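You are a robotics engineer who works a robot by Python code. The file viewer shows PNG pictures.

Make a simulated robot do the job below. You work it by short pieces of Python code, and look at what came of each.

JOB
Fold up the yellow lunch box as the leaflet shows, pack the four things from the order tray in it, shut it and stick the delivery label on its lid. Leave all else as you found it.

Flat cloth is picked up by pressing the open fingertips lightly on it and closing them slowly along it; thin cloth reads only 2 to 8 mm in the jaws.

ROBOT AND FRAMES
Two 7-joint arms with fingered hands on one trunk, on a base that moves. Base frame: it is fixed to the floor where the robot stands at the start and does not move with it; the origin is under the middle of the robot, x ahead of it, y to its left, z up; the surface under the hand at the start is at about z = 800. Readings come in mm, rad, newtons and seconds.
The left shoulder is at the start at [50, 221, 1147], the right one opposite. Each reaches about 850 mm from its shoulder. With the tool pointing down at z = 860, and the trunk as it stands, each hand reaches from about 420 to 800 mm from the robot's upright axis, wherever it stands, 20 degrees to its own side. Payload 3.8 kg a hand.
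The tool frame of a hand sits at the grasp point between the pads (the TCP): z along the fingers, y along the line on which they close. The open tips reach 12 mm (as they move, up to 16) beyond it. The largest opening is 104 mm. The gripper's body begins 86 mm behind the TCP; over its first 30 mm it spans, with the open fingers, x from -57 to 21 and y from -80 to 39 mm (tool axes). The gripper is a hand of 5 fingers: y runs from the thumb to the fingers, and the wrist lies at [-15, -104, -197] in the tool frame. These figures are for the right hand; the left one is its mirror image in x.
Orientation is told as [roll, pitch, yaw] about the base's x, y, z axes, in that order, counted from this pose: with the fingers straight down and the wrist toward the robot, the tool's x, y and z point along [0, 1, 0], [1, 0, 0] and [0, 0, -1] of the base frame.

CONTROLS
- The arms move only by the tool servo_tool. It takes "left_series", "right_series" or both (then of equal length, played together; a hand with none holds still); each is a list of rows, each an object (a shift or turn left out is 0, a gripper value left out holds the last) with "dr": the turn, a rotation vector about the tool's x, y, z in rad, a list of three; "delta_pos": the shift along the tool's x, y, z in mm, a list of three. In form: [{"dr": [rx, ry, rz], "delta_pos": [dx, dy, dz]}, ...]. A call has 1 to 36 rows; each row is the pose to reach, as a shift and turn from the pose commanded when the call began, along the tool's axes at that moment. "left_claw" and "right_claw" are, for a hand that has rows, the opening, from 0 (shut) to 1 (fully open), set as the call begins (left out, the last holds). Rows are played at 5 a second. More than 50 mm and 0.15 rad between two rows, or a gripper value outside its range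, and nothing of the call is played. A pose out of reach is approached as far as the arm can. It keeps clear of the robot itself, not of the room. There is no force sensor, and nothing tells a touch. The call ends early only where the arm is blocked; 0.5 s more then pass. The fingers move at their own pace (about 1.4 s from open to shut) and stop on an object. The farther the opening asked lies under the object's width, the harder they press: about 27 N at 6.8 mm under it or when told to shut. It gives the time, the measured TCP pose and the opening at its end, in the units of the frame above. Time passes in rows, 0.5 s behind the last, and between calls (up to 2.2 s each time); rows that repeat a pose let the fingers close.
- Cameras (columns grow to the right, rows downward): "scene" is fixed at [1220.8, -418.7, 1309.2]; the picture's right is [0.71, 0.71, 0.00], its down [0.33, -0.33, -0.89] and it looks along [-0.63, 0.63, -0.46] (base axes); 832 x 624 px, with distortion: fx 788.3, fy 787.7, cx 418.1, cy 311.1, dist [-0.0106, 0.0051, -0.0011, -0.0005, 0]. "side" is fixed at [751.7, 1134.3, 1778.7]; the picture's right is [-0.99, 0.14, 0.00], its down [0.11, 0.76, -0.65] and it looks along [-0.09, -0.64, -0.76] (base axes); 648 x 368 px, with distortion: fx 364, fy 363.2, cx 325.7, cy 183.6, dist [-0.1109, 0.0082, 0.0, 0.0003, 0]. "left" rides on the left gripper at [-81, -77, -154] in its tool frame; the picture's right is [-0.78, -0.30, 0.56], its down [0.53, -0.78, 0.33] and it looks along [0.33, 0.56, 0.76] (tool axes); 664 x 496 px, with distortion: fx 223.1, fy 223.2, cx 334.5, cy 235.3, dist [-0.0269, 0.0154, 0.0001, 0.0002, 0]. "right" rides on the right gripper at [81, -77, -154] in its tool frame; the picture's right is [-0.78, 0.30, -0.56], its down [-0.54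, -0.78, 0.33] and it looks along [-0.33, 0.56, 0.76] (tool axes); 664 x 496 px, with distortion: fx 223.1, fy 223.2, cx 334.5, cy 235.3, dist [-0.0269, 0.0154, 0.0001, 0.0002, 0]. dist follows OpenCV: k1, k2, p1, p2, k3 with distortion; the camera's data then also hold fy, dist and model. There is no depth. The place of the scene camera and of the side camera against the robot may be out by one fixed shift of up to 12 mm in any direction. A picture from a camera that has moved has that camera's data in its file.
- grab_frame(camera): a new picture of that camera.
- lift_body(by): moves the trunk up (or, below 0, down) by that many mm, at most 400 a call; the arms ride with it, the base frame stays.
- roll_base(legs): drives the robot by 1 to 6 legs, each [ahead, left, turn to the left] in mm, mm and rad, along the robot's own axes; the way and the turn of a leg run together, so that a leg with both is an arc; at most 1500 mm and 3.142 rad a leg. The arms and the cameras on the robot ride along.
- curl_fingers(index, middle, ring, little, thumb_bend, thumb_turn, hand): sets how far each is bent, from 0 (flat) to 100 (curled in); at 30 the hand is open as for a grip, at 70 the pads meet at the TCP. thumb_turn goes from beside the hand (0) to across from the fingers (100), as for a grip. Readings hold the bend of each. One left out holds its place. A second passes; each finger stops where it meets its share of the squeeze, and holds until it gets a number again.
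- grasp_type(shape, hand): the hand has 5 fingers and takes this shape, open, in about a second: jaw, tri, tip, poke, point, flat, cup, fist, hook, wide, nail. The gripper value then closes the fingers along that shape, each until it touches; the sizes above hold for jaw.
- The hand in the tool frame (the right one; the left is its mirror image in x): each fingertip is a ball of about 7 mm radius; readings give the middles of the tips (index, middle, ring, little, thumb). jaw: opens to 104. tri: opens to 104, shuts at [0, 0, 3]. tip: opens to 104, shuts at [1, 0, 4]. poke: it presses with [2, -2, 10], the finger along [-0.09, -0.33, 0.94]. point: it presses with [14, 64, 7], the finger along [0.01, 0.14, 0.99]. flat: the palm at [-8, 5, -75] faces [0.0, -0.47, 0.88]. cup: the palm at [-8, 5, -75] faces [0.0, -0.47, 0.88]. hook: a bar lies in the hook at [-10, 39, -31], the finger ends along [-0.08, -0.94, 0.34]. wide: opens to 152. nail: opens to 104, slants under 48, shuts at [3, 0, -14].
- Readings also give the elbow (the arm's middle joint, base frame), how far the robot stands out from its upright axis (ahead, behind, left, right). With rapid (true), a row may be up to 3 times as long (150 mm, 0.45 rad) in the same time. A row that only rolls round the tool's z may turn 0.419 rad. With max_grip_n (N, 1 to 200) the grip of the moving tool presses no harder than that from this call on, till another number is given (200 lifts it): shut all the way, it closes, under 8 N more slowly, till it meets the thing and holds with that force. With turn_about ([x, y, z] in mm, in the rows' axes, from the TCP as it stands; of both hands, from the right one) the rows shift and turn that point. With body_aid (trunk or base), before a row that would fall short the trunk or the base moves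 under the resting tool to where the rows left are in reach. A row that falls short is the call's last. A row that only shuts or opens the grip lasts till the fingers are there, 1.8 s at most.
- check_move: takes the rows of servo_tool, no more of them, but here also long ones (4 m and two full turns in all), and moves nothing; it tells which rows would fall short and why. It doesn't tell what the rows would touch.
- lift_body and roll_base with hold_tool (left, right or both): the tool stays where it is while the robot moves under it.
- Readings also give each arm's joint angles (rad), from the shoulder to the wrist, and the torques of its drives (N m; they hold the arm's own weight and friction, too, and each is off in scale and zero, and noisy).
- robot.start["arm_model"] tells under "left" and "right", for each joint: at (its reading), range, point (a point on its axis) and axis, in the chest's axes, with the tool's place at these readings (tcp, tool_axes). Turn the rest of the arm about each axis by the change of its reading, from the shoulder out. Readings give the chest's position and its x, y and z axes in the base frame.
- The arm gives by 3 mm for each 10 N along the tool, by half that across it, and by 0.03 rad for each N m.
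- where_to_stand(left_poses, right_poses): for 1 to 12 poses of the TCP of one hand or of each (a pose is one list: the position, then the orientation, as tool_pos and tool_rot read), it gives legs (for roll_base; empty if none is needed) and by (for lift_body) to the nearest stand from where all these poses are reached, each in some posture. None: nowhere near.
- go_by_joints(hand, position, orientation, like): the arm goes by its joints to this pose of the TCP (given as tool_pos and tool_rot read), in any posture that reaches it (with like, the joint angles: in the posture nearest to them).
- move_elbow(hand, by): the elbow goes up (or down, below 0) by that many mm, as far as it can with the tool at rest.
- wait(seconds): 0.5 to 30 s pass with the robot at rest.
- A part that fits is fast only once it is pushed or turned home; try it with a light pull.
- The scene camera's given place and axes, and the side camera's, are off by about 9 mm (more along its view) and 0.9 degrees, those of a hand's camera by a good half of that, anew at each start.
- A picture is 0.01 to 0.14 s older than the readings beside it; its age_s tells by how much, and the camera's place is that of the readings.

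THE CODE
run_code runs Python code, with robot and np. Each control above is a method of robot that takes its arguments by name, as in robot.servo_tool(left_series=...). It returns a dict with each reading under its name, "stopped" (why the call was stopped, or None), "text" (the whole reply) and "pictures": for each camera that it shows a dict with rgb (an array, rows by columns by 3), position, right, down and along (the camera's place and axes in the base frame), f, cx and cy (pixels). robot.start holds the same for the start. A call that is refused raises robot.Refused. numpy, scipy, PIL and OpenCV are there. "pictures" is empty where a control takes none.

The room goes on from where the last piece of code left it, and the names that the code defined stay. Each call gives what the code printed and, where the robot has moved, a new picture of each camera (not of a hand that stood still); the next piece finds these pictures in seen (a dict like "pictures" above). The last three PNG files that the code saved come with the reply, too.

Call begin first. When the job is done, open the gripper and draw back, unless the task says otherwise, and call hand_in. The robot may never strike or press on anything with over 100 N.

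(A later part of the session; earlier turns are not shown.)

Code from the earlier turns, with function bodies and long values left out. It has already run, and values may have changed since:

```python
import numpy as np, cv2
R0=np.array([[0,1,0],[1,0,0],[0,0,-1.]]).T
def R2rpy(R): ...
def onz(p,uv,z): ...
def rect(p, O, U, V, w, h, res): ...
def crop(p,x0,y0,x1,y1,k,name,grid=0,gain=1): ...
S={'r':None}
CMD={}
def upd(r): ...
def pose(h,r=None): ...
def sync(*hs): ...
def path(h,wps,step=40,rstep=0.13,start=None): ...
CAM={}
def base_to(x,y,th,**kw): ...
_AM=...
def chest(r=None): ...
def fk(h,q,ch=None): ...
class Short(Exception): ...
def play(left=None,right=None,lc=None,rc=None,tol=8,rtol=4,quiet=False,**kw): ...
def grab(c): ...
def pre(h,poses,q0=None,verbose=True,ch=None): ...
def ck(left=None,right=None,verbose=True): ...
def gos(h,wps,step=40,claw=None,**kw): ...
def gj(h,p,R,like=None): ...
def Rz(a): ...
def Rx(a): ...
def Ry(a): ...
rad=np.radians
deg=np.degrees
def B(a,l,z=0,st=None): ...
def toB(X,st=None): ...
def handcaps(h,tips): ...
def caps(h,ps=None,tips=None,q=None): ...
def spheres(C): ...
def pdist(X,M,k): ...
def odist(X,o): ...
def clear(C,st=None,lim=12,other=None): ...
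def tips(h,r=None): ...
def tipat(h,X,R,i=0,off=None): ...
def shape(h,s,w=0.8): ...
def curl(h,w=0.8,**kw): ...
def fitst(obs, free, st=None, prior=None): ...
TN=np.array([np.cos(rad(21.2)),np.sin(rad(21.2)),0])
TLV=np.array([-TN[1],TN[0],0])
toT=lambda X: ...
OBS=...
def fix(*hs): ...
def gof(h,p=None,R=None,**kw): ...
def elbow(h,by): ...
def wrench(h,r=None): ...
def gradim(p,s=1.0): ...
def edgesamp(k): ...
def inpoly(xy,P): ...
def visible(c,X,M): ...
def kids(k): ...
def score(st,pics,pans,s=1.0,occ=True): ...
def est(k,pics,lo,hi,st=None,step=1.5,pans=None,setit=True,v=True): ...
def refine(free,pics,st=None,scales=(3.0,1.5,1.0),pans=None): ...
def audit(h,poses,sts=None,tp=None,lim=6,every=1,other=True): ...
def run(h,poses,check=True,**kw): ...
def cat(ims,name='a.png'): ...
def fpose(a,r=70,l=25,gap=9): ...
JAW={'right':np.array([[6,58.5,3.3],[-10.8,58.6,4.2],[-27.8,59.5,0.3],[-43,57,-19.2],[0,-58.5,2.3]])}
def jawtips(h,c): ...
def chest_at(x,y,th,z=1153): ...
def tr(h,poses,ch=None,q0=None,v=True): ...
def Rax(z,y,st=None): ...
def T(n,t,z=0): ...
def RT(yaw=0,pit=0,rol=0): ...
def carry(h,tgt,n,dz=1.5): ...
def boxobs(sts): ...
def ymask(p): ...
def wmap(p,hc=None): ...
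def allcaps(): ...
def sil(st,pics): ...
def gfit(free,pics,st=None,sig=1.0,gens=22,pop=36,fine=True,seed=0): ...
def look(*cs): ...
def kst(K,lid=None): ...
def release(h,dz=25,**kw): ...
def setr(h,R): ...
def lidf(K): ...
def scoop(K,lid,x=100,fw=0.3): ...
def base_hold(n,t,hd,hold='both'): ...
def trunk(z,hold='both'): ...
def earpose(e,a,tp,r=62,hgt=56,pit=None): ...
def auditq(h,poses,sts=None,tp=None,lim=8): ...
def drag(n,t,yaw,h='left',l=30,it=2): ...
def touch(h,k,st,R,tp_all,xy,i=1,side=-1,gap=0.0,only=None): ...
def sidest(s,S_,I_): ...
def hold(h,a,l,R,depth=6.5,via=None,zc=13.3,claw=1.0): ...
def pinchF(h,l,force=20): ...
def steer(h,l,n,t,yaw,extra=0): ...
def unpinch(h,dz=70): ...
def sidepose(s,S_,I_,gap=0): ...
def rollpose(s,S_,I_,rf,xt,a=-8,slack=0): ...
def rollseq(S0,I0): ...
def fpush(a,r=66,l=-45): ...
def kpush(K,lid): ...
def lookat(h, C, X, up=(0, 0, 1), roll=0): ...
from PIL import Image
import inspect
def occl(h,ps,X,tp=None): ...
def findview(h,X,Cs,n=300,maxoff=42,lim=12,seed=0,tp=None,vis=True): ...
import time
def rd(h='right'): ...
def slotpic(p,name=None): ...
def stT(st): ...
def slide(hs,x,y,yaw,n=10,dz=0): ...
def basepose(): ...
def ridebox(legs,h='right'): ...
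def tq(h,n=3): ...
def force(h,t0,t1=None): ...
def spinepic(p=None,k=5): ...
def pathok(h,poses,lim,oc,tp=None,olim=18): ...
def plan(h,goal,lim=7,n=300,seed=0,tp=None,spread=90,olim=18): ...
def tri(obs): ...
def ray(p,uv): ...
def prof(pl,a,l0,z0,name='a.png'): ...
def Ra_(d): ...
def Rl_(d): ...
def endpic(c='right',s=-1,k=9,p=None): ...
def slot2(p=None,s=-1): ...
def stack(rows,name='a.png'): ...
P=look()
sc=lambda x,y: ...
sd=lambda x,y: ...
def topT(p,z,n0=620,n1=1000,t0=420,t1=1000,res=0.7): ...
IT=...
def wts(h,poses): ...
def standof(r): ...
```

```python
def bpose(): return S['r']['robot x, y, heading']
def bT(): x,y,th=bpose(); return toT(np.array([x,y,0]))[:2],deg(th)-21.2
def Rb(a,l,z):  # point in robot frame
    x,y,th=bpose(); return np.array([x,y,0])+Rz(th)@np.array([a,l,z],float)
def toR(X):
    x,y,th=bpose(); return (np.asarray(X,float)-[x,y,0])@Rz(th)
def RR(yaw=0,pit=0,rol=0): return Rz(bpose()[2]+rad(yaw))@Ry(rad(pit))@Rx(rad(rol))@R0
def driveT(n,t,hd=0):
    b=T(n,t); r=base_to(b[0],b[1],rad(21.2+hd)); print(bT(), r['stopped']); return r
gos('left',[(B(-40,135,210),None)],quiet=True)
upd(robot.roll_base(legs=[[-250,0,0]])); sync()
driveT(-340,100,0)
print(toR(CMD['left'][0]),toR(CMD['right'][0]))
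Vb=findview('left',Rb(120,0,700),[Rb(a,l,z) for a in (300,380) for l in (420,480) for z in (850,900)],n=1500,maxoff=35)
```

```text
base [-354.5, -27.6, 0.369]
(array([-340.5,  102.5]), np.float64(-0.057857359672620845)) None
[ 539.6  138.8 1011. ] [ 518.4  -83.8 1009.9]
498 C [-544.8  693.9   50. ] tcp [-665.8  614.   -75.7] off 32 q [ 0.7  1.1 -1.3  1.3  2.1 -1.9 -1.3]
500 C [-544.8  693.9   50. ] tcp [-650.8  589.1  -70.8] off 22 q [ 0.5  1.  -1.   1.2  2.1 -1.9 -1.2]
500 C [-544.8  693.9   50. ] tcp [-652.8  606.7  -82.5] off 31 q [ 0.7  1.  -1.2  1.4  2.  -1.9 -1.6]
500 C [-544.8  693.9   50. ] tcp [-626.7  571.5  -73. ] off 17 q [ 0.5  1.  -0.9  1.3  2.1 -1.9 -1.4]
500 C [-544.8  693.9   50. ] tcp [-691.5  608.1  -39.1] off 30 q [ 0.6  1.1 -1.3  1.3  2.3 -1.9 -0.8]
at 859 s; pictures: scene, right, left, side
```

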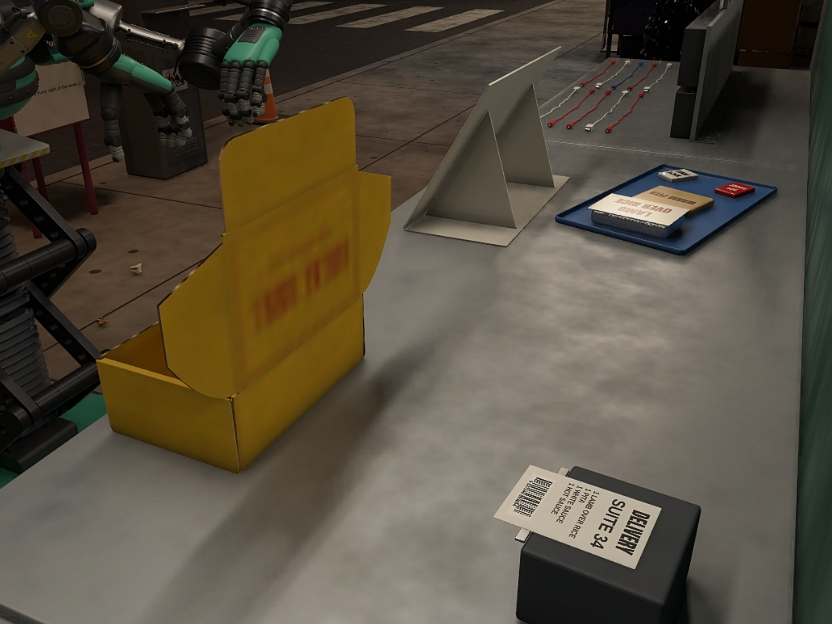

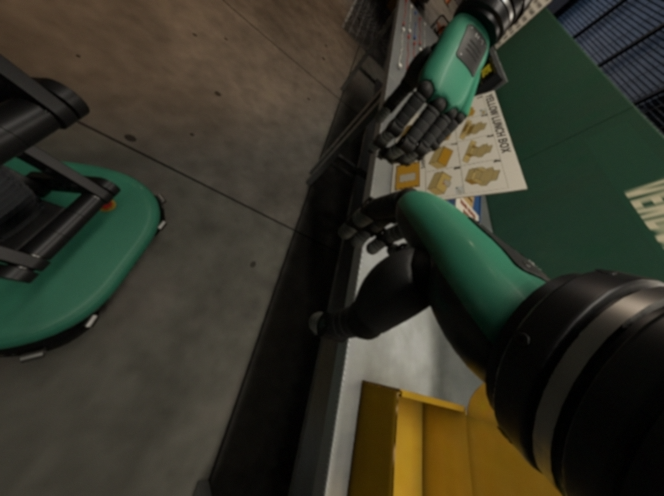

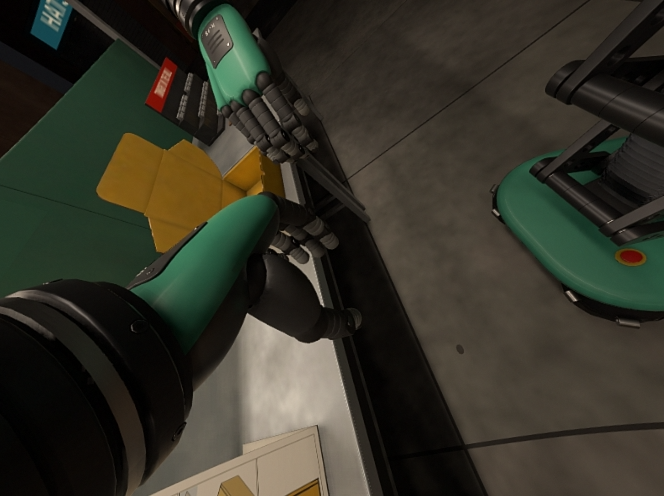

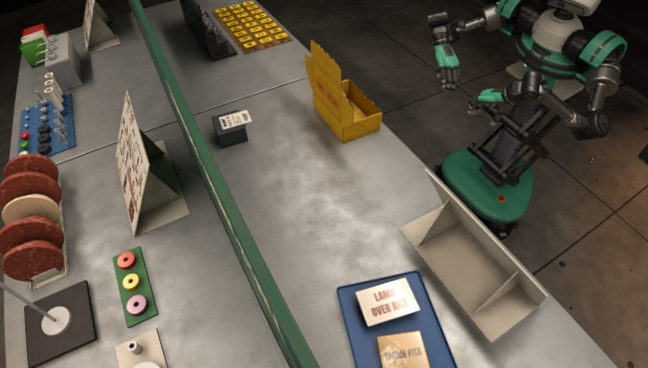

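```python
P=look()
for nm,a,b in [('upper pivot R end',(560,92),None),('x',None,None)][:0]: pass
crop(P[2],470,0,664,340,3,'b.png',grid=20,gain=2.5)
i1=crop(P[3],0,40,190,380,3,None,grid=20,gain=2.5); i2=crop(P[2],470,0,664,340,3,None,grid=20,gain=2.5); i3=crop(P[0],0,120,130,480,2.8,None,grid=20,gain=2.5)
stack([[i1,i2,i3]],'b.png'); PB=P
Vb=findview('left',T(600,350,-450),[Rb(a,l,z) for a in (330,400) for l in (250,330) for z in (680,720)],n=1200,maxoff=30)
g=Vb[0][1]; print(toR(g[0]))
wp=[(Rb(480,300,950),None),(g[0]+[0,0,100],g[1]),g]
W=audit('left',path('left',wp,20),lim=25)
if not W:
    run('left',wp); pu=grab('left'); Image.fromarray((255*(pu['rgb']/255.)**0.45).astype(np.uint8)).resize((1328,992),Image.BICUBIC).save('a.png')
```

```text
657 C [-438.6  527.8 -120. ] tcp [-348.6  472.8 -280.4] off 28 q [ 0.4  0.2 -0.1  0.5  2.  -0.8 -1.1]
659 C [-438.6  527.8 -120. ] tcp [-359.8  523.9 -294.9] off 29 q [ 0.5  0.4 -0.5  0.7  1.6 -0.7 -1. ]
659 C [-438.6  527.8 -120. ] tcp [-349.5  471.7 -280.5] off 28 q [ 0.3  0.2 -0.1  0.6  2.  -0.7 -0.9]
660 C [-438.6  527.8 -120. ] tcp [-283.6  544.2 -232. ] off 9 q [ 0.4  0.   0.5  0.6  2.3 -0.7 -1.7]
660 C [-438.6  527.8 -120. ] tcp [-344.3  459.3 -272.5] off 28 q [ 0.3  0.2  0.   0.7  2.1 -0.6 -0.8]
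[487.8 191.7 519.6]
audit left {}
left at [ 31.2 324.7 520. ] err [-0.1 -2.4  0.4] rot [-0.  -0.2  0.1] gap 57.7 t 863.9
at 864 s; pictures: scene, left, side, b.png, a.png
```

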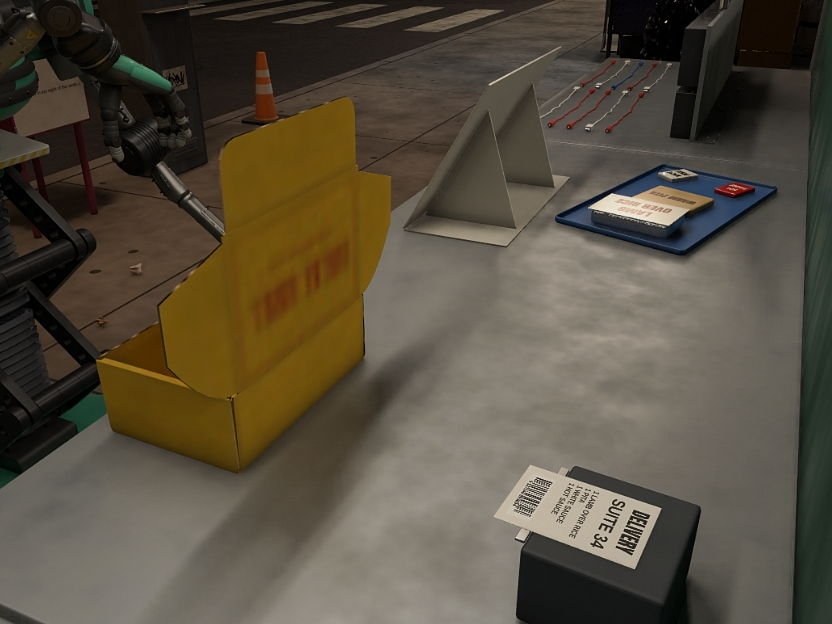

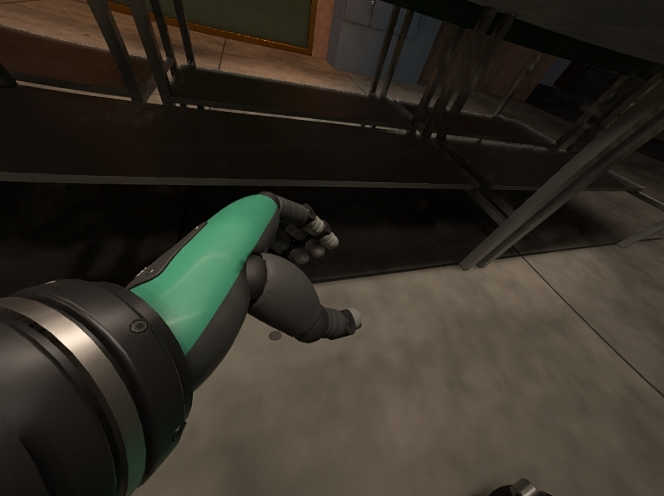

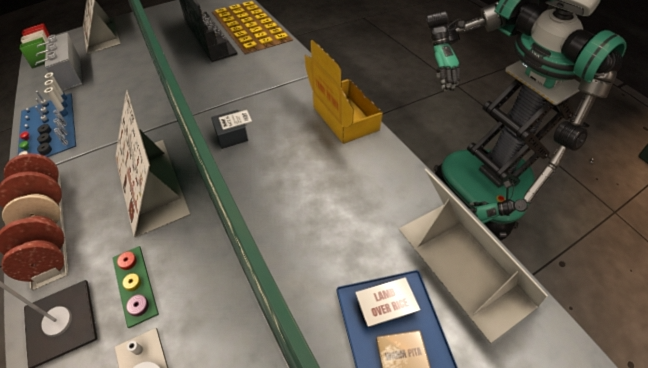

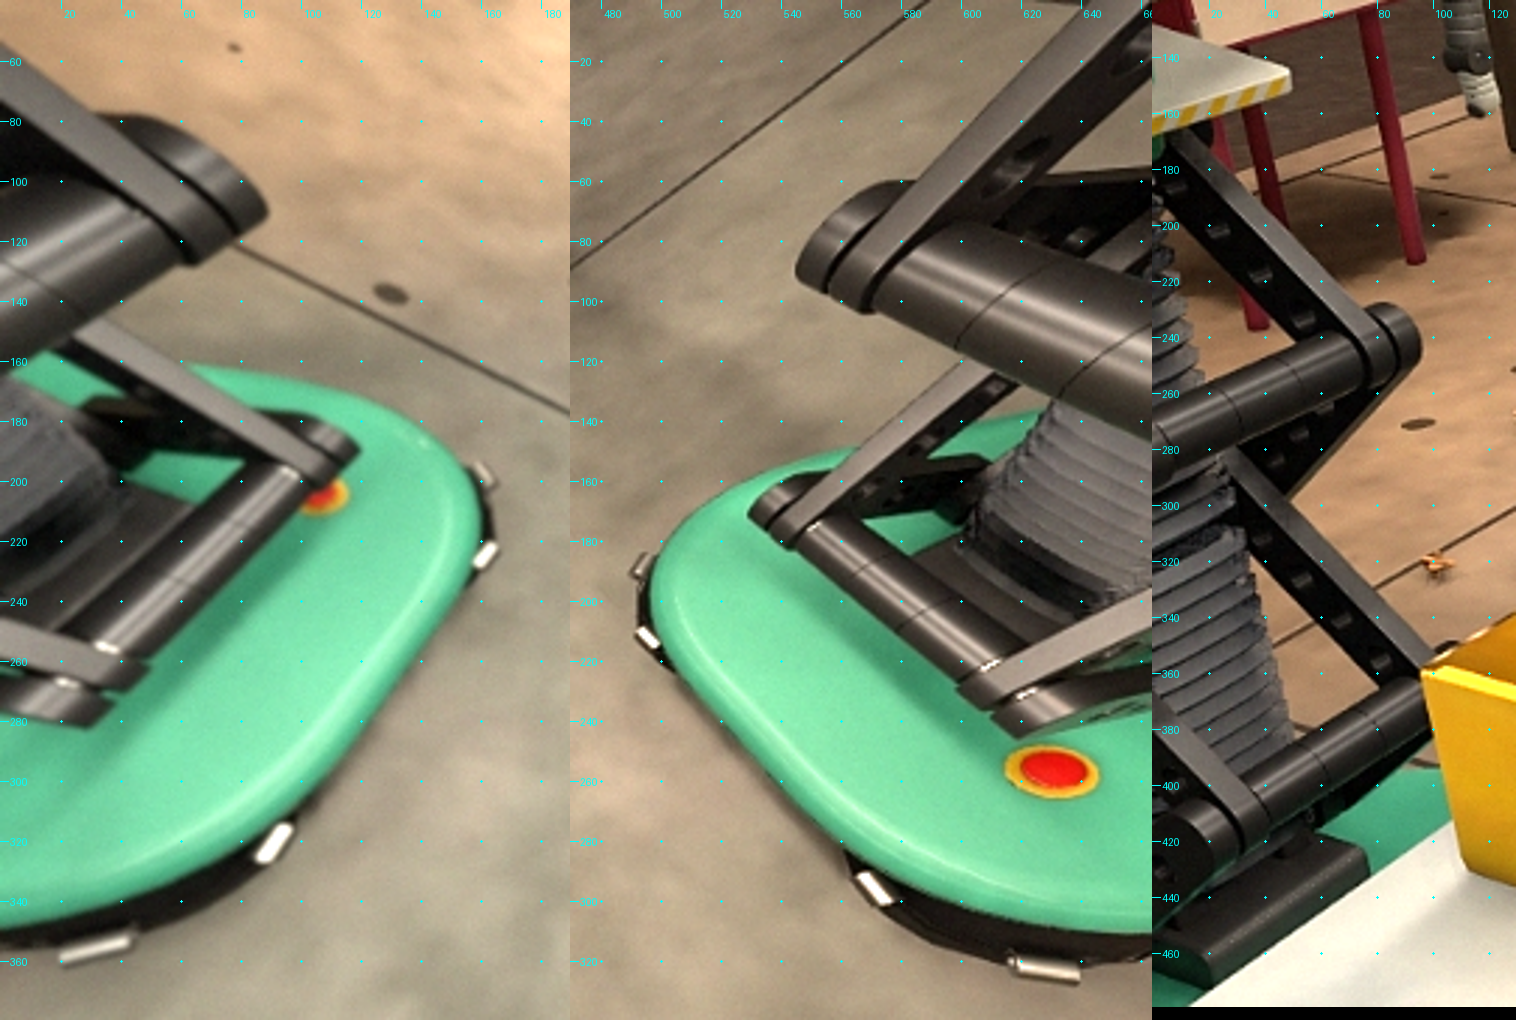

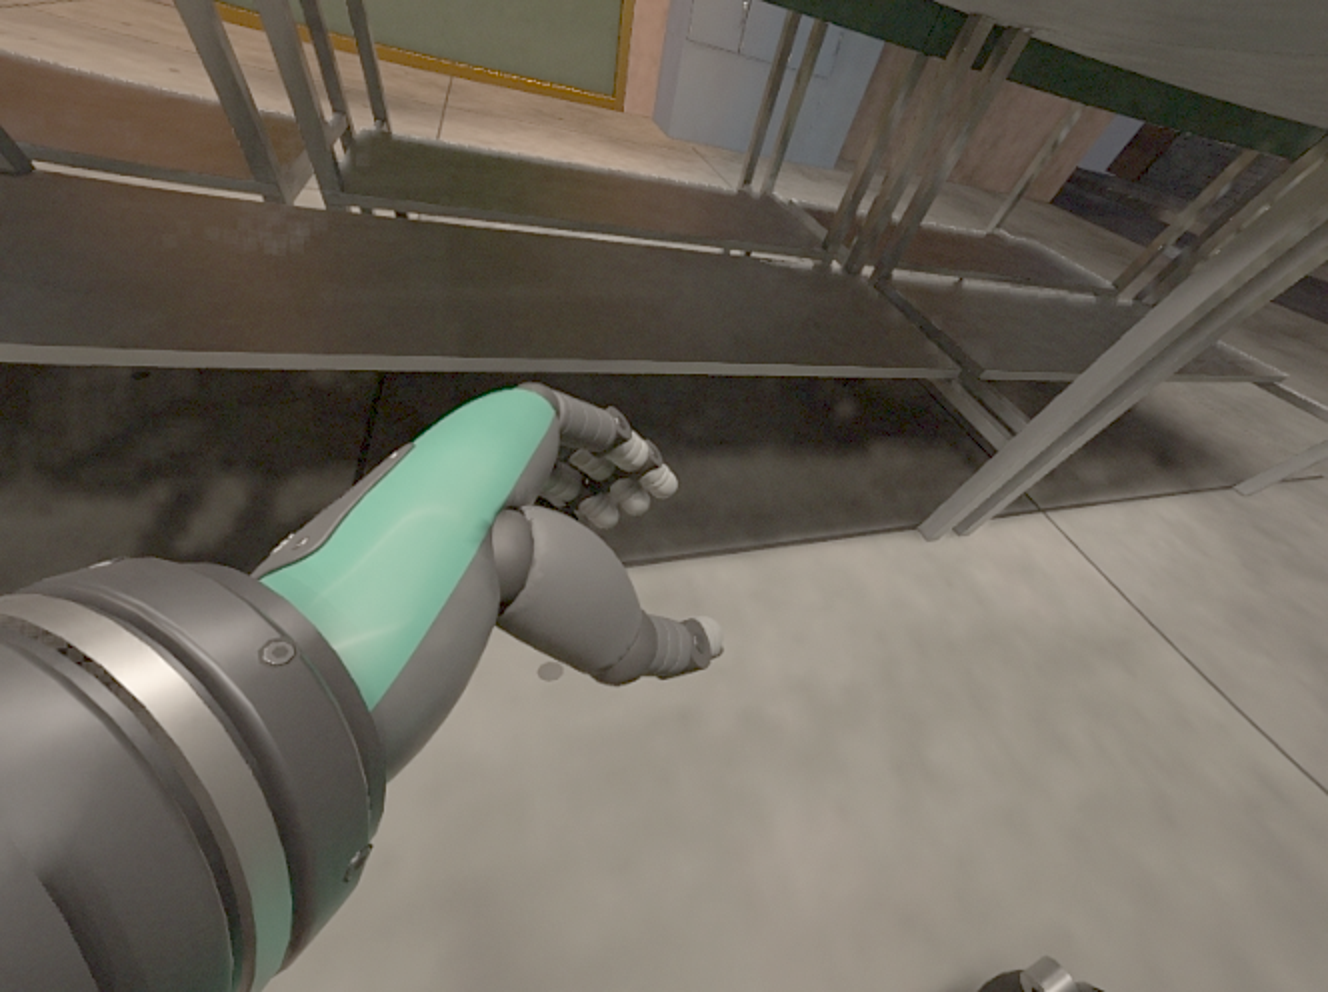

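```python
rr=lambda x,y:(x/3-.5,40+y/3-.5); ll=lambda x,y:(470+(x-570)/3-.5,y/3-.5); ss=lambda x,y:((x-1152)/2.8-.5,120+y/2.8-.5)
for nm,obs in [('upper pivot left end',[(PB[3],rr(255,195)),(PB[0],ss(1415,340))]),('lower pivot left end',[(PB[3],rr(352,445)),(PB[2],ll(1020,730))]),('lower pivot right',[(PB[3],rr(95,718)),(PB[2],ll(755,515))]),('sensor',[(PB[3],rr(275,843)),(PB[2],ll(648,637))]),('sensor2',[(PB[3],rr(485,556)),(PB[2],ll(875,888))])]:
    X,e=tri(obs); print(nm,toR(X),e)
d=ray(PB[0],[ss(1290,75)])[0]
for t in np.linspace(1200,1700,6): print('platform corner',toR(PB[0]['position']+t*d))
print('leg foot',toT(onz(pu,[(930/2,538/2)],0)[0]),'mat edge',toT(onz(pu,[(640/2,565/2)],0)[0]))
for z in (150,200,250): print(z,[toT(x)[:2] for x in onz(pu,[(0,346/2),(480,371/2)],z)])
p,R=CMD['left']; R2=Rz(rad(50))@R; C=p+R@CAM['left'][0]; g2=(C-R2@CAM['left'][0]+[0,0,60],R2)
run('left',[g2]); pu2=grab('left'); Image.fromarray((255*(pu2['rgb']/255.)**0.45).astype(np.uint8)).resize((1328,992),Image.BICUBIC).save('a.png')
run('left',[(Rb(470,300,800),RR(-20)),(Rb(480,250,1050),RR(-20))])
```

```text
upper pivot left end [148.9 129.8 725.3] [0.3, 0.3]
lower pivot left end [151.1 124.9 456.4] [1.1, 1.1]
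lower pivot right [ 153.7 -120.6  456.8] [1.2, 1.2]
sensor [ 215.3 -177.4  171. ] [0.1, 0.1]
sensor2 [213.3 176.4 158.4] [0.5, 0.5]
platform corner [ 433.  -167.3 1018.8]
platform corner [ 358.9 -104.5  995.1]
platform corner [284.8 -41.7 971.4]
platform corner [210.7  21.2 947.7]
platform corner [136.7  84.  923.9]
platform corner [ 62.6 146.8 900.2]
leg foot [ 390.2 -494.8    0. ] mat edge [419.9 156.3   0. ]
150 [array([ 803.9, 1006.5]), array([ 795.1, -814. ])]
200 [array([732.9, 944.4]), array([ 724.9, -703.4])]
250 [array([661.9, 882.4]), array([ 654.8, -592.9])]
left at [ 11.4 413.1 579.1] err [-0.6 -1.  -0.5] rot [-0.1  0.1  0.1] gap 57.7 t 865.8
CHECK: left hand would fall short: row 9, 10, 11, 12, 13, 14, 15, 16, 17, 18, 19 (row 9: joint 3, 5 at its end (1 is at the shoulder); short by 20.0 mm and 0.122 rad; another posture of the arm reaches the last pose; with body_aid the robot looks for a place from which the rows are in reach)
left fingertips at the last pose, as now bent (base frame): [[38.0, 372.0, 1046.0], [38.0, 389.0, 1046.0], [38.0, 405.0, 1050.0], [40.0, 420.0, 1062.0], [-34.0, 377.0, 1046.0]]
Traceback (most recent call last):
  File "code140", line 10, in <module>
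    run('left',[(Rb(470,300,800),RR(-20)),(Rb(480,250,1050),RR(-20))])
    ~~~^^^^^^^^^^^^^^^^^^^^^^^^^^^^^^^^^^^^^^^^^^^^^^^^^^^^^^^^^^^^^^^
Short: not in reach; nothing moved
at 866 s; pictures: scene, left, side, a.png
```

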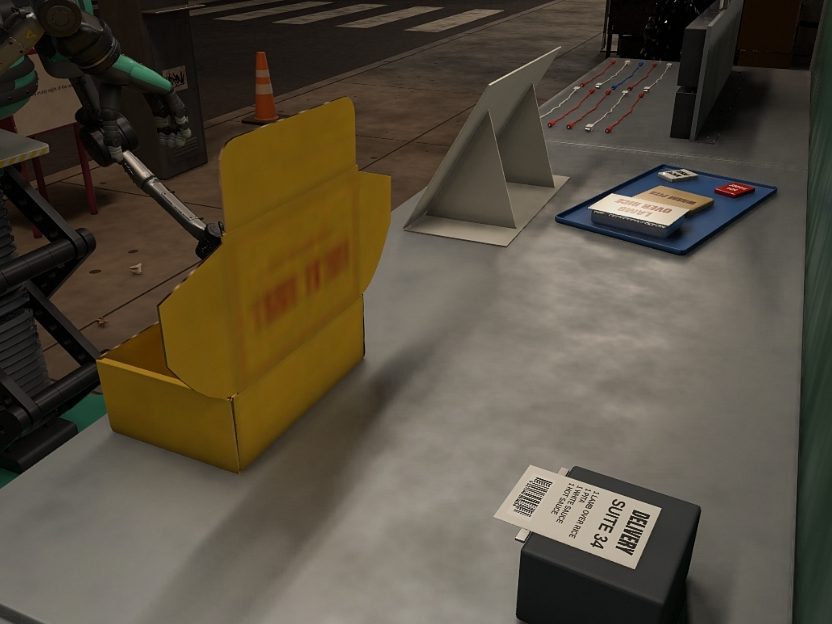

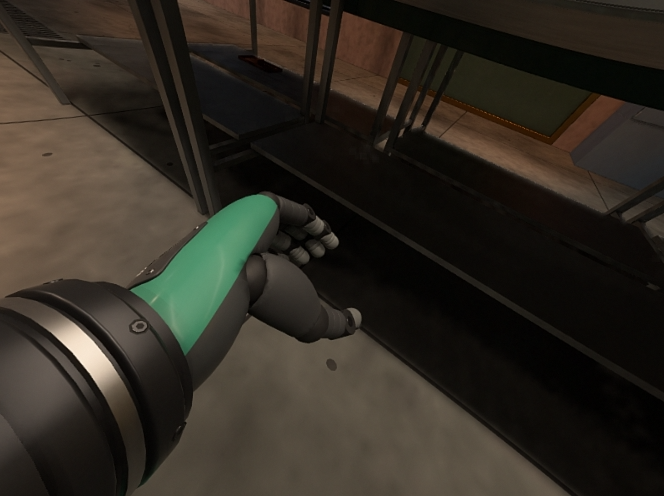

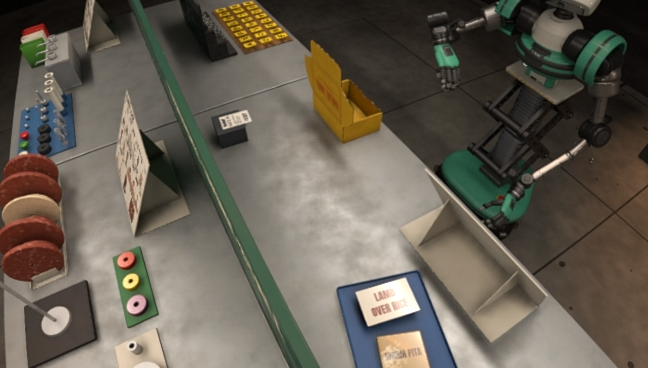

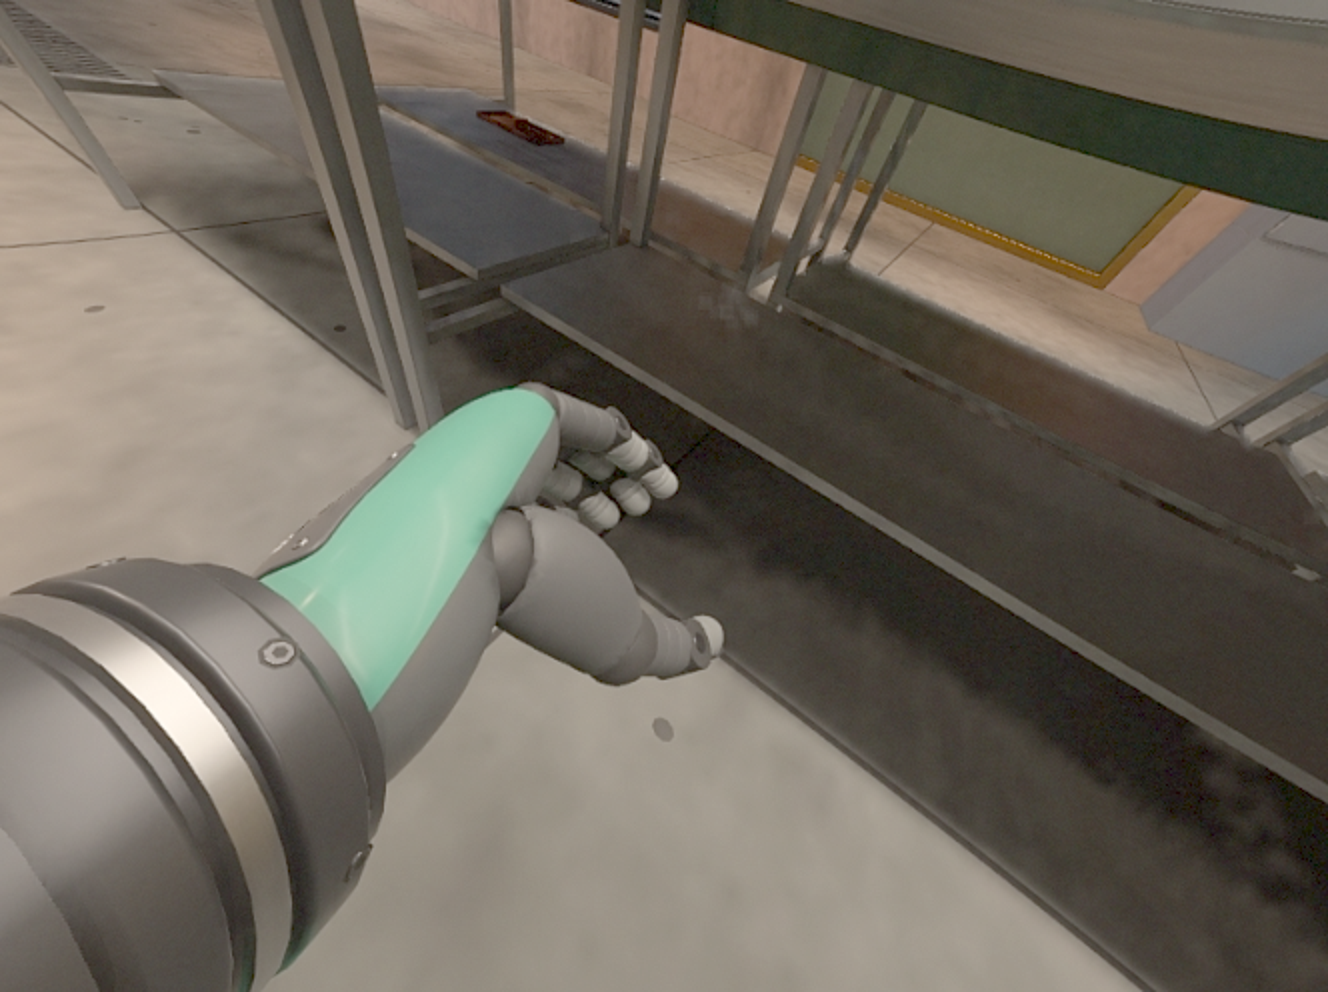

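```python
print('leg',toT(onz(pu2,[(430/2,440/2)],0)[0]),toT(onz(pu2,[(405/2,428/2)],0)[0]))
print(S['r']['left_joint angles'],toR(CMD['left'][0]))
gj('left',Rb(470,250,1020),RR(-45),like=[1.0,0.7,-0.6,1.7,0.8,-1.3,0])
run('right',[(Rb(470,-250,1020),RR(45))])
CH=[]
def recch():
    c,R=chest(); x,y,th=bpose(); CH.append((toR(c),Rz(-th)@R)); print(toR(c),'pitch',round(deg(np.arctan2(-CH[-1][1][2,0],CH[-1][1][0,0])),1),S['r']['stands out'],S['r']['trunk travel left (down, up)'])
recch()
for by in (-80,-80,260,100,-200):
    upd(robot.lift_body(by=by)); sync(); recch()
print(S['r']['left_joint angles'],S['r']['right_joint angles'],toR(CMD['left'][0]))
```

```text
leg [ 411.5 1030.4    0. ] [ 397.7 1092.7   -0. ]
[-0.019, 0.393, -0.283, 1.33, 2.121, 0.3, -0.529] [501.  280.1 579.6]
left [-6.3, 375.2, 1019.5] [0.826, 1.103, -0.293, 2.026, 1.494, -1.473, -0.127] 
right at [ 173.2  -91.7 1018.8] err [-1.  -0.1 -1.2] rot [-0.1 -0.  -0. ] gap 71.7 t 870.4
[   9.9    1.8 1148.6] pitch 8.4 [545.0, 370.0, 556.0, 538.0] [-223.0, 234.0]
[  40.3    0.9 1064.2] pitch 14.5 [543.0, 370.0, 564.0, 557.0] [-143.0, 314.0]
[ 80.3   2.1 972.9] pitch 22.6 [544.0, 370.0, 575.0, 572.0] [-63.0, 394.0]
[ -15.8    1.8 1251. ] pitch 2.8 [545.0, 370.0, 542.0, 541.0] [-323.0, 134.0]
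[ -30.5    1.  1354.2] pitch 0.2 [545.0, 370.0, 532.0, 531.0] [-423.0, 34.0]
[   9.5    1.6 1151.3] pitch 8.1 [543.0, 370.0, 546.0, 546.0] [-223.0, 234.0]
[0.778, 1.023, -0.218, 2.021, 1.44, -1.543, -0.138] [0.77, 1.025, -0.208, 2.016, 1.447, -1.538, -0.148] [ 468.9  249.3 1022. ]
at 882 s; pictures: scene, right, left, side
```

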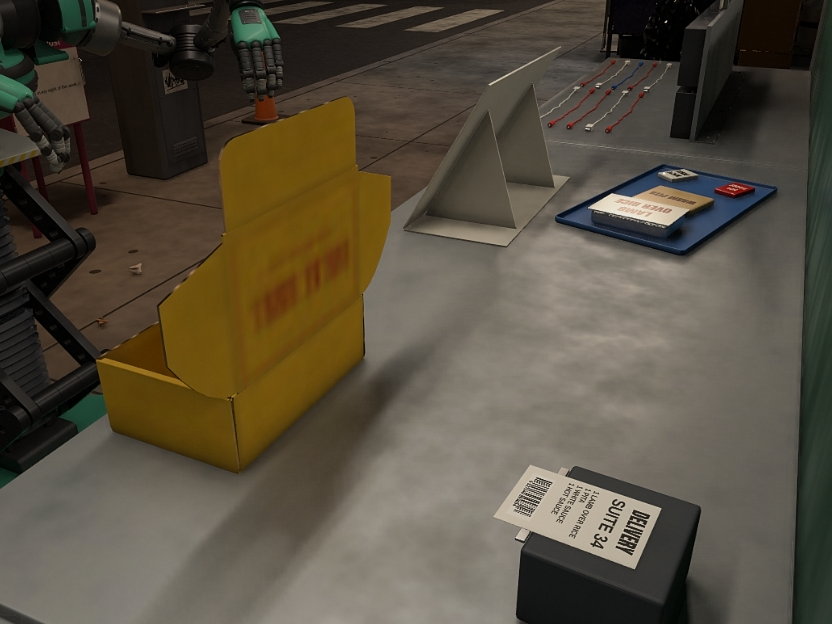

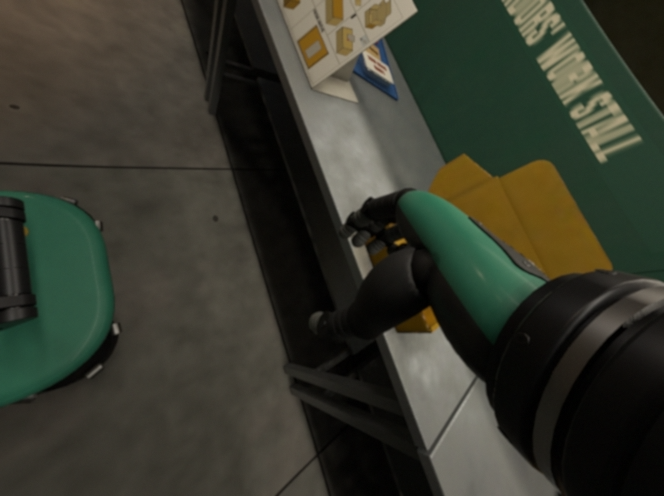

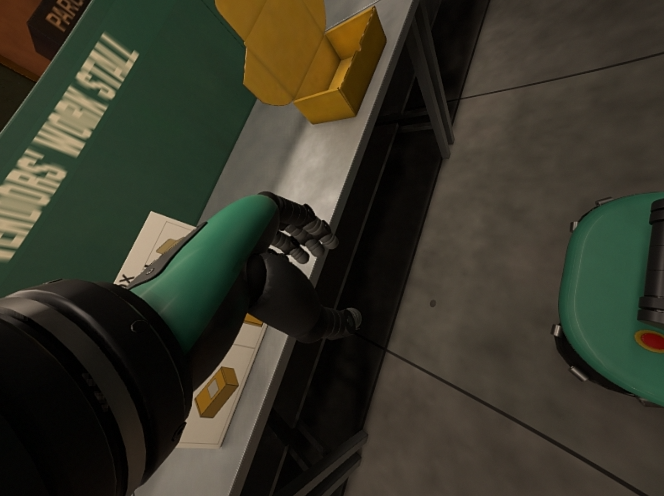

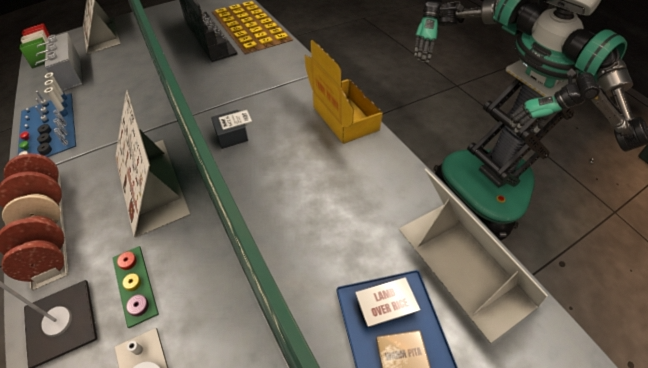

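```python
P=look()
for a,b in [((489,85),(425,168)),((561,47),(545,296)),((507,246),(400,229)),((569,177),(490,342))]:
    X,e=tri([(P[0],a),(P[1],b)]); print(toT(X),e)
print(toT(onz(P[0],[(403,229)],802)[0]))
crop(P[0],390,30,590,260,3.5,'a.png',grid=20,gain=1.6); crop(P[1],390,155,560,355,4,'b.png',grid=20,gain=1.2)
```

```text
[ 571.8  354.9 1062.5] [0.8, 0.8]
[ 575.3  771.8 1060.5] [1.0, 1.0]
[611.4 360.4 800.1] [1.8, 1.8]
[613.4 771.5 800.8] [0.8, 0.8]
[422.6 355.2 802. ]
at 882 s; pictures: a.png, b.png
```

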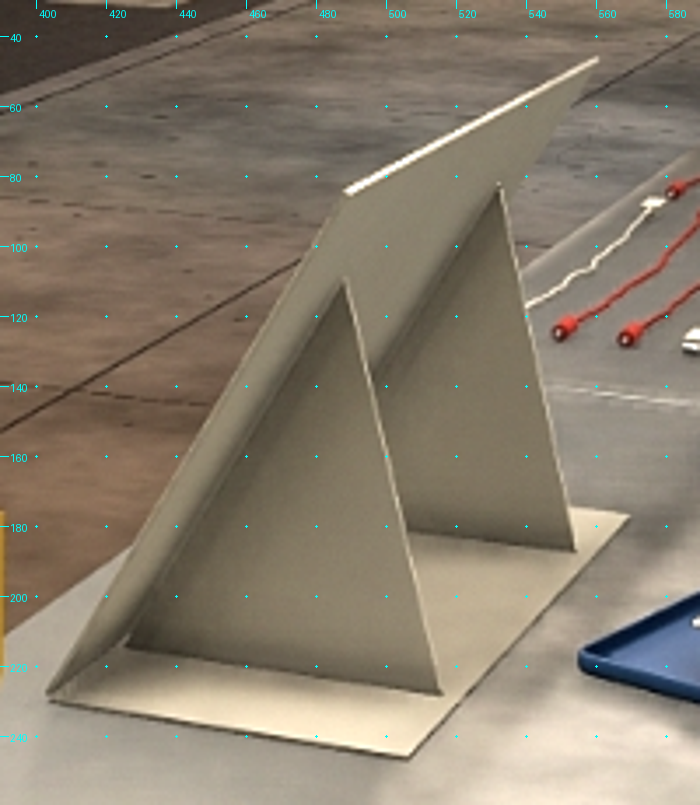

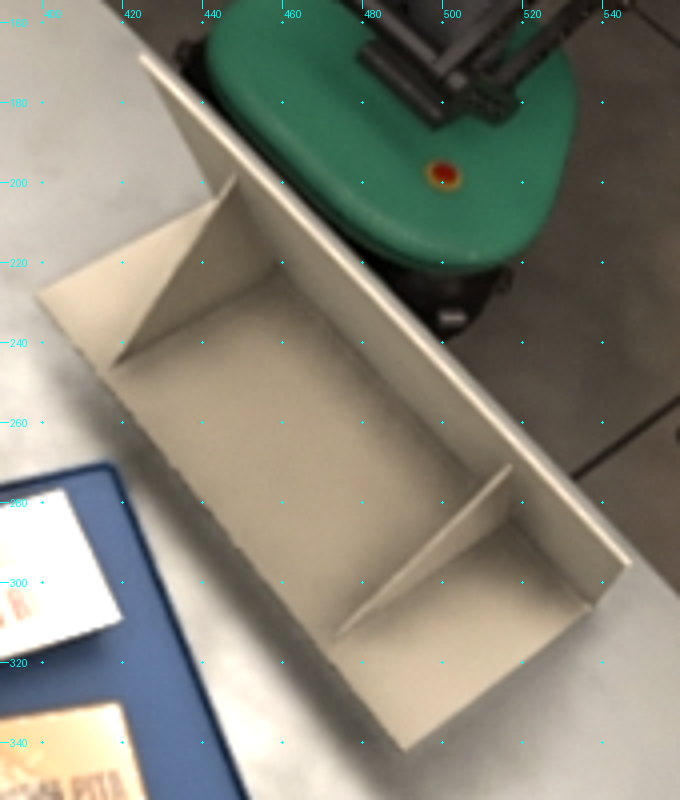

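```python
_z=np.array([c[2] for c,R in CH]); _o=np.argsort(_z); _z=_z[_o]; _x=np.array([c[0] for c,R in CH])[_o]; _p=np.array([np.arctan2(-R[2,0],R[0,0]) for c,R in CH])[_o]
def chestat(n,t,hd,z):
    th=rad(21.2+hd); b=T(n,t); c=np.array([b[0],b[1],0])+Rz(th)@np.array([np.interp(z,_z,_x),1,z]); return c,Rz(th)@Ry(np.interp(z,_z,_p))
TRI=np.array([[420,800],[573,1066],[579,1063],[615,800.]])
def leafd(X):
    Y=np.c_[X@TN,X[:,2]]; A=TRI;Bv=np.roll(TRI,-1,0)-TRI; d=Y[:,None]-A[None]; t=np.clip((d*Bv).sum(2)/(Bv**2).sum(1),0,1)
    e=np.sqrt(((d-t[...,None]*Bv)**2).sum(2).min(1)); e[inpoly(Y,TRI)]=0
    tt=X@TLV; return np.hypot(e,np.maximum(0,np.maximum(353-tt,tt-775)))
def armcaps(h,q,ch=None):
    p,R,pts,axs=fk(h,q,ch)
    return [(pts[0],pts[1],90,'shoulder'),(pts[1],pts[2],75,'shoulder2'),(pts[2],pts[3],50,'upper'),(pts[3],pts[3]+[0,0,1],68,'elbow'),(pts[3],pts[5],42,'fore'),(pts[5],pts[5]+[0,0,1],62,'wristj')]
def envclear(C,box=True):
    X,Rr,N=spheres(C); out={}
    for k,d in (('leaf',leafd(X)),('table',odist(X,OBS['table'])),('wall',odist(X,OBS['wall'])),('printer',odist(X,OBS['printer']))):
        d=d-Rr
        if k=='table': d=np.where([n[-1] in '123' and n!='shoulder2' for n in N],999,d)
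        i=d.argmin(); out[k]=(round(float(d[i])),N[i])
    if box:
        Y=toB(X); lo=np.array([-90,-200,0]);hi=np.array([100,200,335]); d=np.maximum(lo-Y,Y-hi); d=np.linalg.norm(np.maximum(d,0),axis=1)-Rr; i=d.argmin(); out['box']=(round(float(d[i])),N[i])
    return out
def nmax(hd): return 335-(200*abs(np.cos(rad(hd)))+135*abs(np.sin(rad(hd))))
def search(h,poses,n=400,seed=0,hds=(-100,100),ts=(-200,1200),zs=(1060,1350),show=4,nm=20):
    rng=np.random.default_rng(seed); res=[]; p,R=poses[0]; w=p+R@(np.array([-15 if h=='right' else 15,-104,-197.])); k=0
    for it in range(n*60):
        hd=rng.uniform(*hds); nn=nmax(hd)-rng.uniform(nm*0.5,nm*2.5); t=rng.uniform(*ts); z=rng.uniform(*zs)
        if t>1030-340 and nn+260>360: 
            if t<1100+340 and nn>360-330: continue
        ch=chestat(nn,t,hd,z); sh=ch[0]+ch[1]@_AM[h]['pt'][1]; d=np.linalg.norm(w-sh)
        if not 380<d<590 or ((w-sh)@ch[1])[0]<100: continue
        k+=1
        if k>n: break
        W,M,Q=tr(h,poses,ch,v=False)
        if W>1: continue
        cl=[envclear(armcaps(h,q,ch)+caps(h,ps,JAW[h] if isinstance(JAW,dict) else None)) for q,ps in zip(Q,poses)]; m=min(v[0] for c in cl for v in c.values())
        tor=envclear([(ch[0]-150*ch[1][:,2],ch[0]+50*ch[1][:,2],165,'torso')]); m=min(m,tor['leaf'][0],tor['box'][0])
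        res.append((min(m,90)+120*min(M,0.45),round(nn),round(t),round(hd),round(z),m,round(M,2),Q[0]))
    res.sort(key=lambda r:-r[0])
    for r in res[:show]: print(h,round(r[0]),r[1:7],r[7].round(1))
    return res
print(type(JAW)); t0=time.time()
for nm,yw,pit in [('lamb',77,0),('pita',68,0),('white',49,-10),('red',61,-10)]:
    it=IT[nm]; print(nm); R=RT(yw,pit); search('right',[(T(*it['c'],15),R),(T(*it['c'],110),R)],n=120,hds=(20,100))
print(time.time()-t0)
```

```text
<class 'dict'>
lamb
right 128 (150, 204, 85, 1180, 74, np.float64(0.66)) [ 0.6  1.7 -1.2  1.5  2.1 -0.3 -0.4]
right 128 (151, 178, 82, 1310, 74, np.float64(0.92)) [ 0.3  1.  -0.5  1.   1.5 -0.5 -0.5]
right 128 (142, 354, 77, 1324, 74, np.float64(0.8)) [-0.1  1.4 -0.8  1.2 -0.3  0.2  1.7]
right 128 (116, 348, 66, 1081, 74, np.float64(0.68)) [ 0.8  1.8 -1.   1.7  2.1 -0.6 -0.5]
pita
right 131 (139, 541, 81, 1288, 77, np.float64(0.63)) [ 0.6  1.7 -1.7  1.3  0.7  0.3  1.1]
right 131 (153, 396, 80, 1175, 77, np.float64(0.64)) [ 0.6  1.8 -1.1  1.5  2.  -0.3 -0.2]
right 131 (99, 741, 66, 1281, 77, np.float64(0.63)) [-0.5  1.5 -0.6  1.   0.3  0.6  1.2]
right 131 (171, 324, 85, 1197, 77, np.float64(0.66)) [-0.   1.7 -0.6  1.4  1.9 -0.2 -0. ]
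white
right 124 (139, 541, 81, 1288, 70, np.float64(0.86)) [ 0.1  1.4 -0.8  1.3  0.1 -0.3  1.7]
right 124 (126, 606, 74, 1223, 70, np.float64(0.67)) [ 0.4  1.6 -1.1  1.6  0.1 -0.3  1.8]
right 124 (176, 511, 89, 1232, 70, np.float64(0.57)) [ 0.6  1.7 -1.4  1.7 -0.1 -0.4  2.2]
right 124 (169, 401, 93, 1225, 70, np.float64(0.72)) [ 0.2  1.6 -0.9  1.4  0.4 -0.4  1.7]
red
right 114 (169, 401, 93, 1225, 60, np.float64(0.78)) [ 0.3  1.5 -1.   0.9 -0.   0.2  1.9]
right 114 (149, 478, 89, 1177, 60, np.float64(0.55)) [ 0.1  1.7 -1.   1.1  0.7  0.3  1.4]
right 114 (130, 656, 74, 1212, 60, np.float64(0.61)) [-0.3  1.6 -0.5  1.   0.3  0.5  1.5]
right 114 (138, 622, 78, 1220, 60, np.float64(0.66)) [ 0.2  1.6 -1.1  1.   0.6  0.4  1.3]
34.62655258178711
at 882 s; pictures: none, as the robot has not moved
```

```python
shape('right','wide'); WIDE={}
for c in (1.0,0.85,0.7,0.62):
    play(right=[CMD['right']]*3,rc=c,quiet=True); WIDE[c]=np.array(S['r']['right_fingertips']); print(c,S['r']['right_finger_gap'],S['r']['right_fingertips'],S['r']['right_bend'])
play(right=[CMD['right']]*2,rc=0.9,quiet=True)
upd(robot.lift_body(by=1285-S['r']['chest position'][2])); sync()
run('right',[(Rb(500,-330,1130),RR(0))]); run('left',[(Rb(420,230,1120),RR(-45))])
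driveT(-340,210,86)
r=driveT(20,210,86)
print(envclear(armcaps('right',S['r']['right_joint angles'])+caps('right')),S['r']['stands out'],toT(CMD['right'][0]))
```

```text
1.0 151.6 [[5.8, 82.1, -14.3], [-11.0, 82.9, -12.9], [-28.0, 84.4, -16.7], [-44.6, 76.4, -34.5], [0.5, -82.6, -14.2]] [14.0, 16.0, 13.0, 1.0, 0.0, 100.0]
0.85 129.2 [[5.8, 71.1, -5.4], [-11.1, 71.4, -4.2], [-27.5, 72.0, -8.4], [-43.2, 69.2, -27.7], [0.0, -71.7, -6.1]] [23.0, 23.0, 21.0, 13.0, 0.0, 100.0]
0.7 104.0 [[5.8, 57.7, 2.6], [-10.6, 60.2, 3.0], [-27.9, 60.9, 0.3], [-42.9, 58.7, -20.0], [0.0, -59.4, 0.7]] [30.0, 30.0, 29.0, 29.0, 29.0, 97.0]
0.62 96.6 [[6.4, 53.8, 4.6], [-10.7, 53.6, 3.9], [-28.3, 54.6, -0.1], [-42.4, 53.8, -18.3], [-0.6, -55.0, 3.3]] [33.0, 34.0, 34.0, 35.0, 12.0, 100.0]
right at [ 232.4 -155.6 1130.5] err [ 1.4 -0.3  0.5] rot [ 0.4 -0.   0. ] gap 136.9 t 894.7
left at [ -46.1  337.6 1122.4] err [-0.6 -0.5  2.4] rot [ 0.1  0.  -0. ] gap 57.7 t 896.1
base [-391.1, 74.7, 1.86]
(array([-337.6,  211.1]), np.float64(85.37014989433312)) None
base [-60.5, 202.9, 1.874]
(array([ 17., 211.]), np.float64(86.17229080751628)) None
{'leaf': (78, 'elbow'), 'table': (311, 'elbow'), 'wall': (509, 'elbow'), 'printer': (686, 'elbow'), 'box': (189, 'shoulder2')} [592.0, 327.0, 556.0, 547.0] [ 376.6  689.9 1130.4]
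at 904 s; pictures: scene, right, left, side
```

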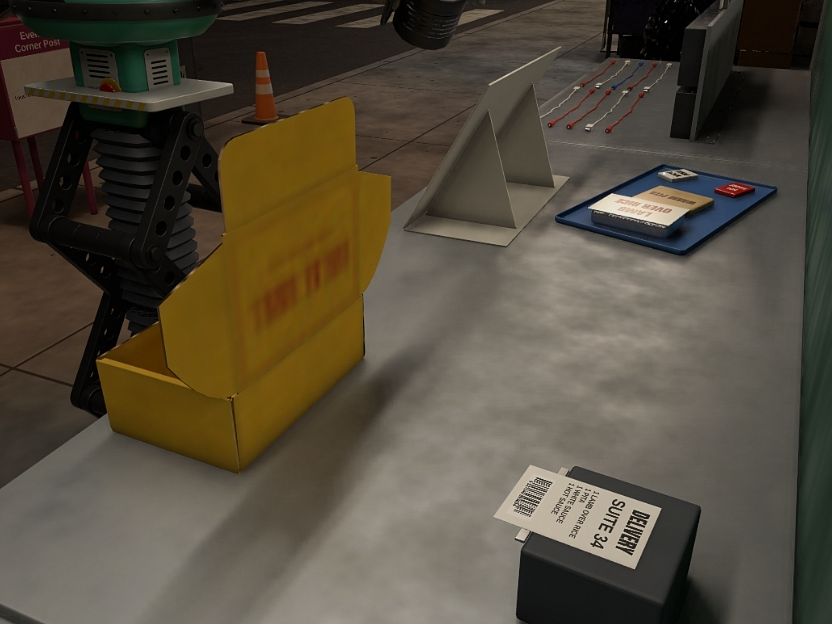

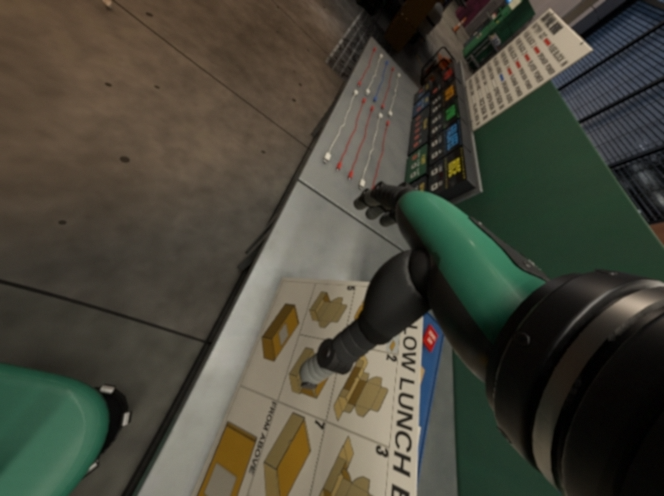

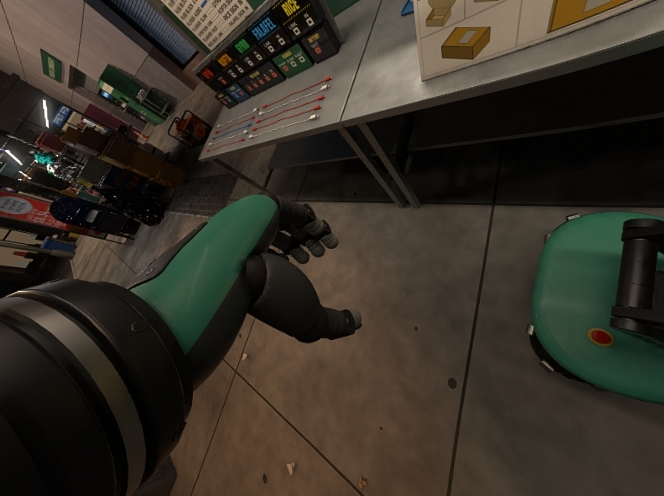

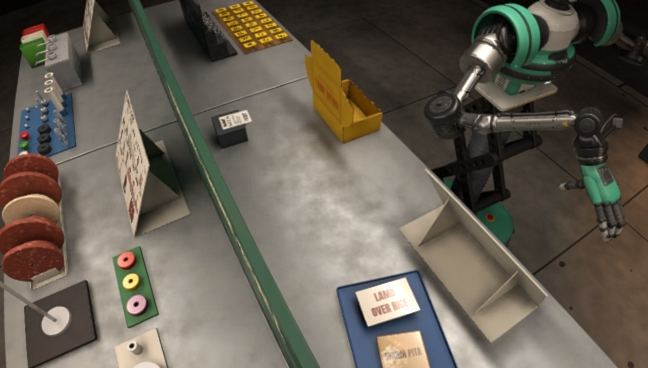

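```python
def simclear(h,poses,box=True):
    w,Q=pre(h,poses,verbose=False); out={}
    for q,ps in zip(Q,poses):
        for k,v in envclear(armcaps(h,q)+caps(h,ps),box).items():
            if k not in out or v[0]<out[k][0]: out[k]=v
    return round(w[0],1),out
def now(h,box=True): 
    c=envclear(armcaps(h,S['r'][h+'_joint angles'])+caps(h),box); print(h,'T',toT(pose(h)[0]),'elbow',toT(np.array(S['r'][h+'_elbow'])),c); return c
def safe(h,wp,lim=25,box=True,step=35,chunk=8,**kw):
    s=path(h,wp,step,0.11); e,c=simclear(h,s,box); m=min(v[0] for v in c.values())
    if m<lim or e>2: print(e,c); raise Short('too near; nothing moved')
    if not ck(**{h:s}): raise Short('no reach')
    for i in range(0,len(s),chunk):
        play(**{h:s[i:i+chunk]},quiet=True,**kw); c=envclear(armcaps(h,S['r'][h+'_joint angles'])+caps(h),box)
        if min(v[0] for v in c.values())<lim-8: now(h,box); raise Short('arm nearer than planned')
    now(h,box)
safe('right',[(T(560,620,350),RT(77)),(T(640,570,350),RT(77))])
driveT(135,210,86); now('right')
safe('right',[(T(793,560,300),RT(77)),(T(793,560,160),RT(77))])
P=look(); PT=[P[3]]
cat([topT(P[3],833,res=0.6)])
```

```text
right T [ 644.3  570.3 1149.6] elbow [ 511.9  214.1 1176.3] {'leaf': (99, 'thumb3'), 'table': (308, 'elbow'), 'wall': (357, 'little3'), 'printer': (601, 'elbow'), 'box': (140, 'elbow')}
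base [47.6, 240.9, 1.871]
(array([131.5, 207.4]), np.float64(86.00040346897703)) None
right T [ 765.   565.2 1149. ] elbow [ 626.3  210.  1177.3] {'leaf': (123, 'elbow'), 'table': (309, 'elbow'), 'wall': (236, 'little3'), 'printer': (543, 'elbow'), 'box': (144, 'elbow')}
right T [793.4 560.6 959.6] elbow [ 586.5  195.3 1106.7] {'leaf': (78, 'fore'), 'table': (222, 'palm'), 'wall': (207, 'little3'), 'printer': (519, 'elbow'), 'box': (122, 'elbow')}
at 912 s; pictures: scene, right, left, side, a.png
```

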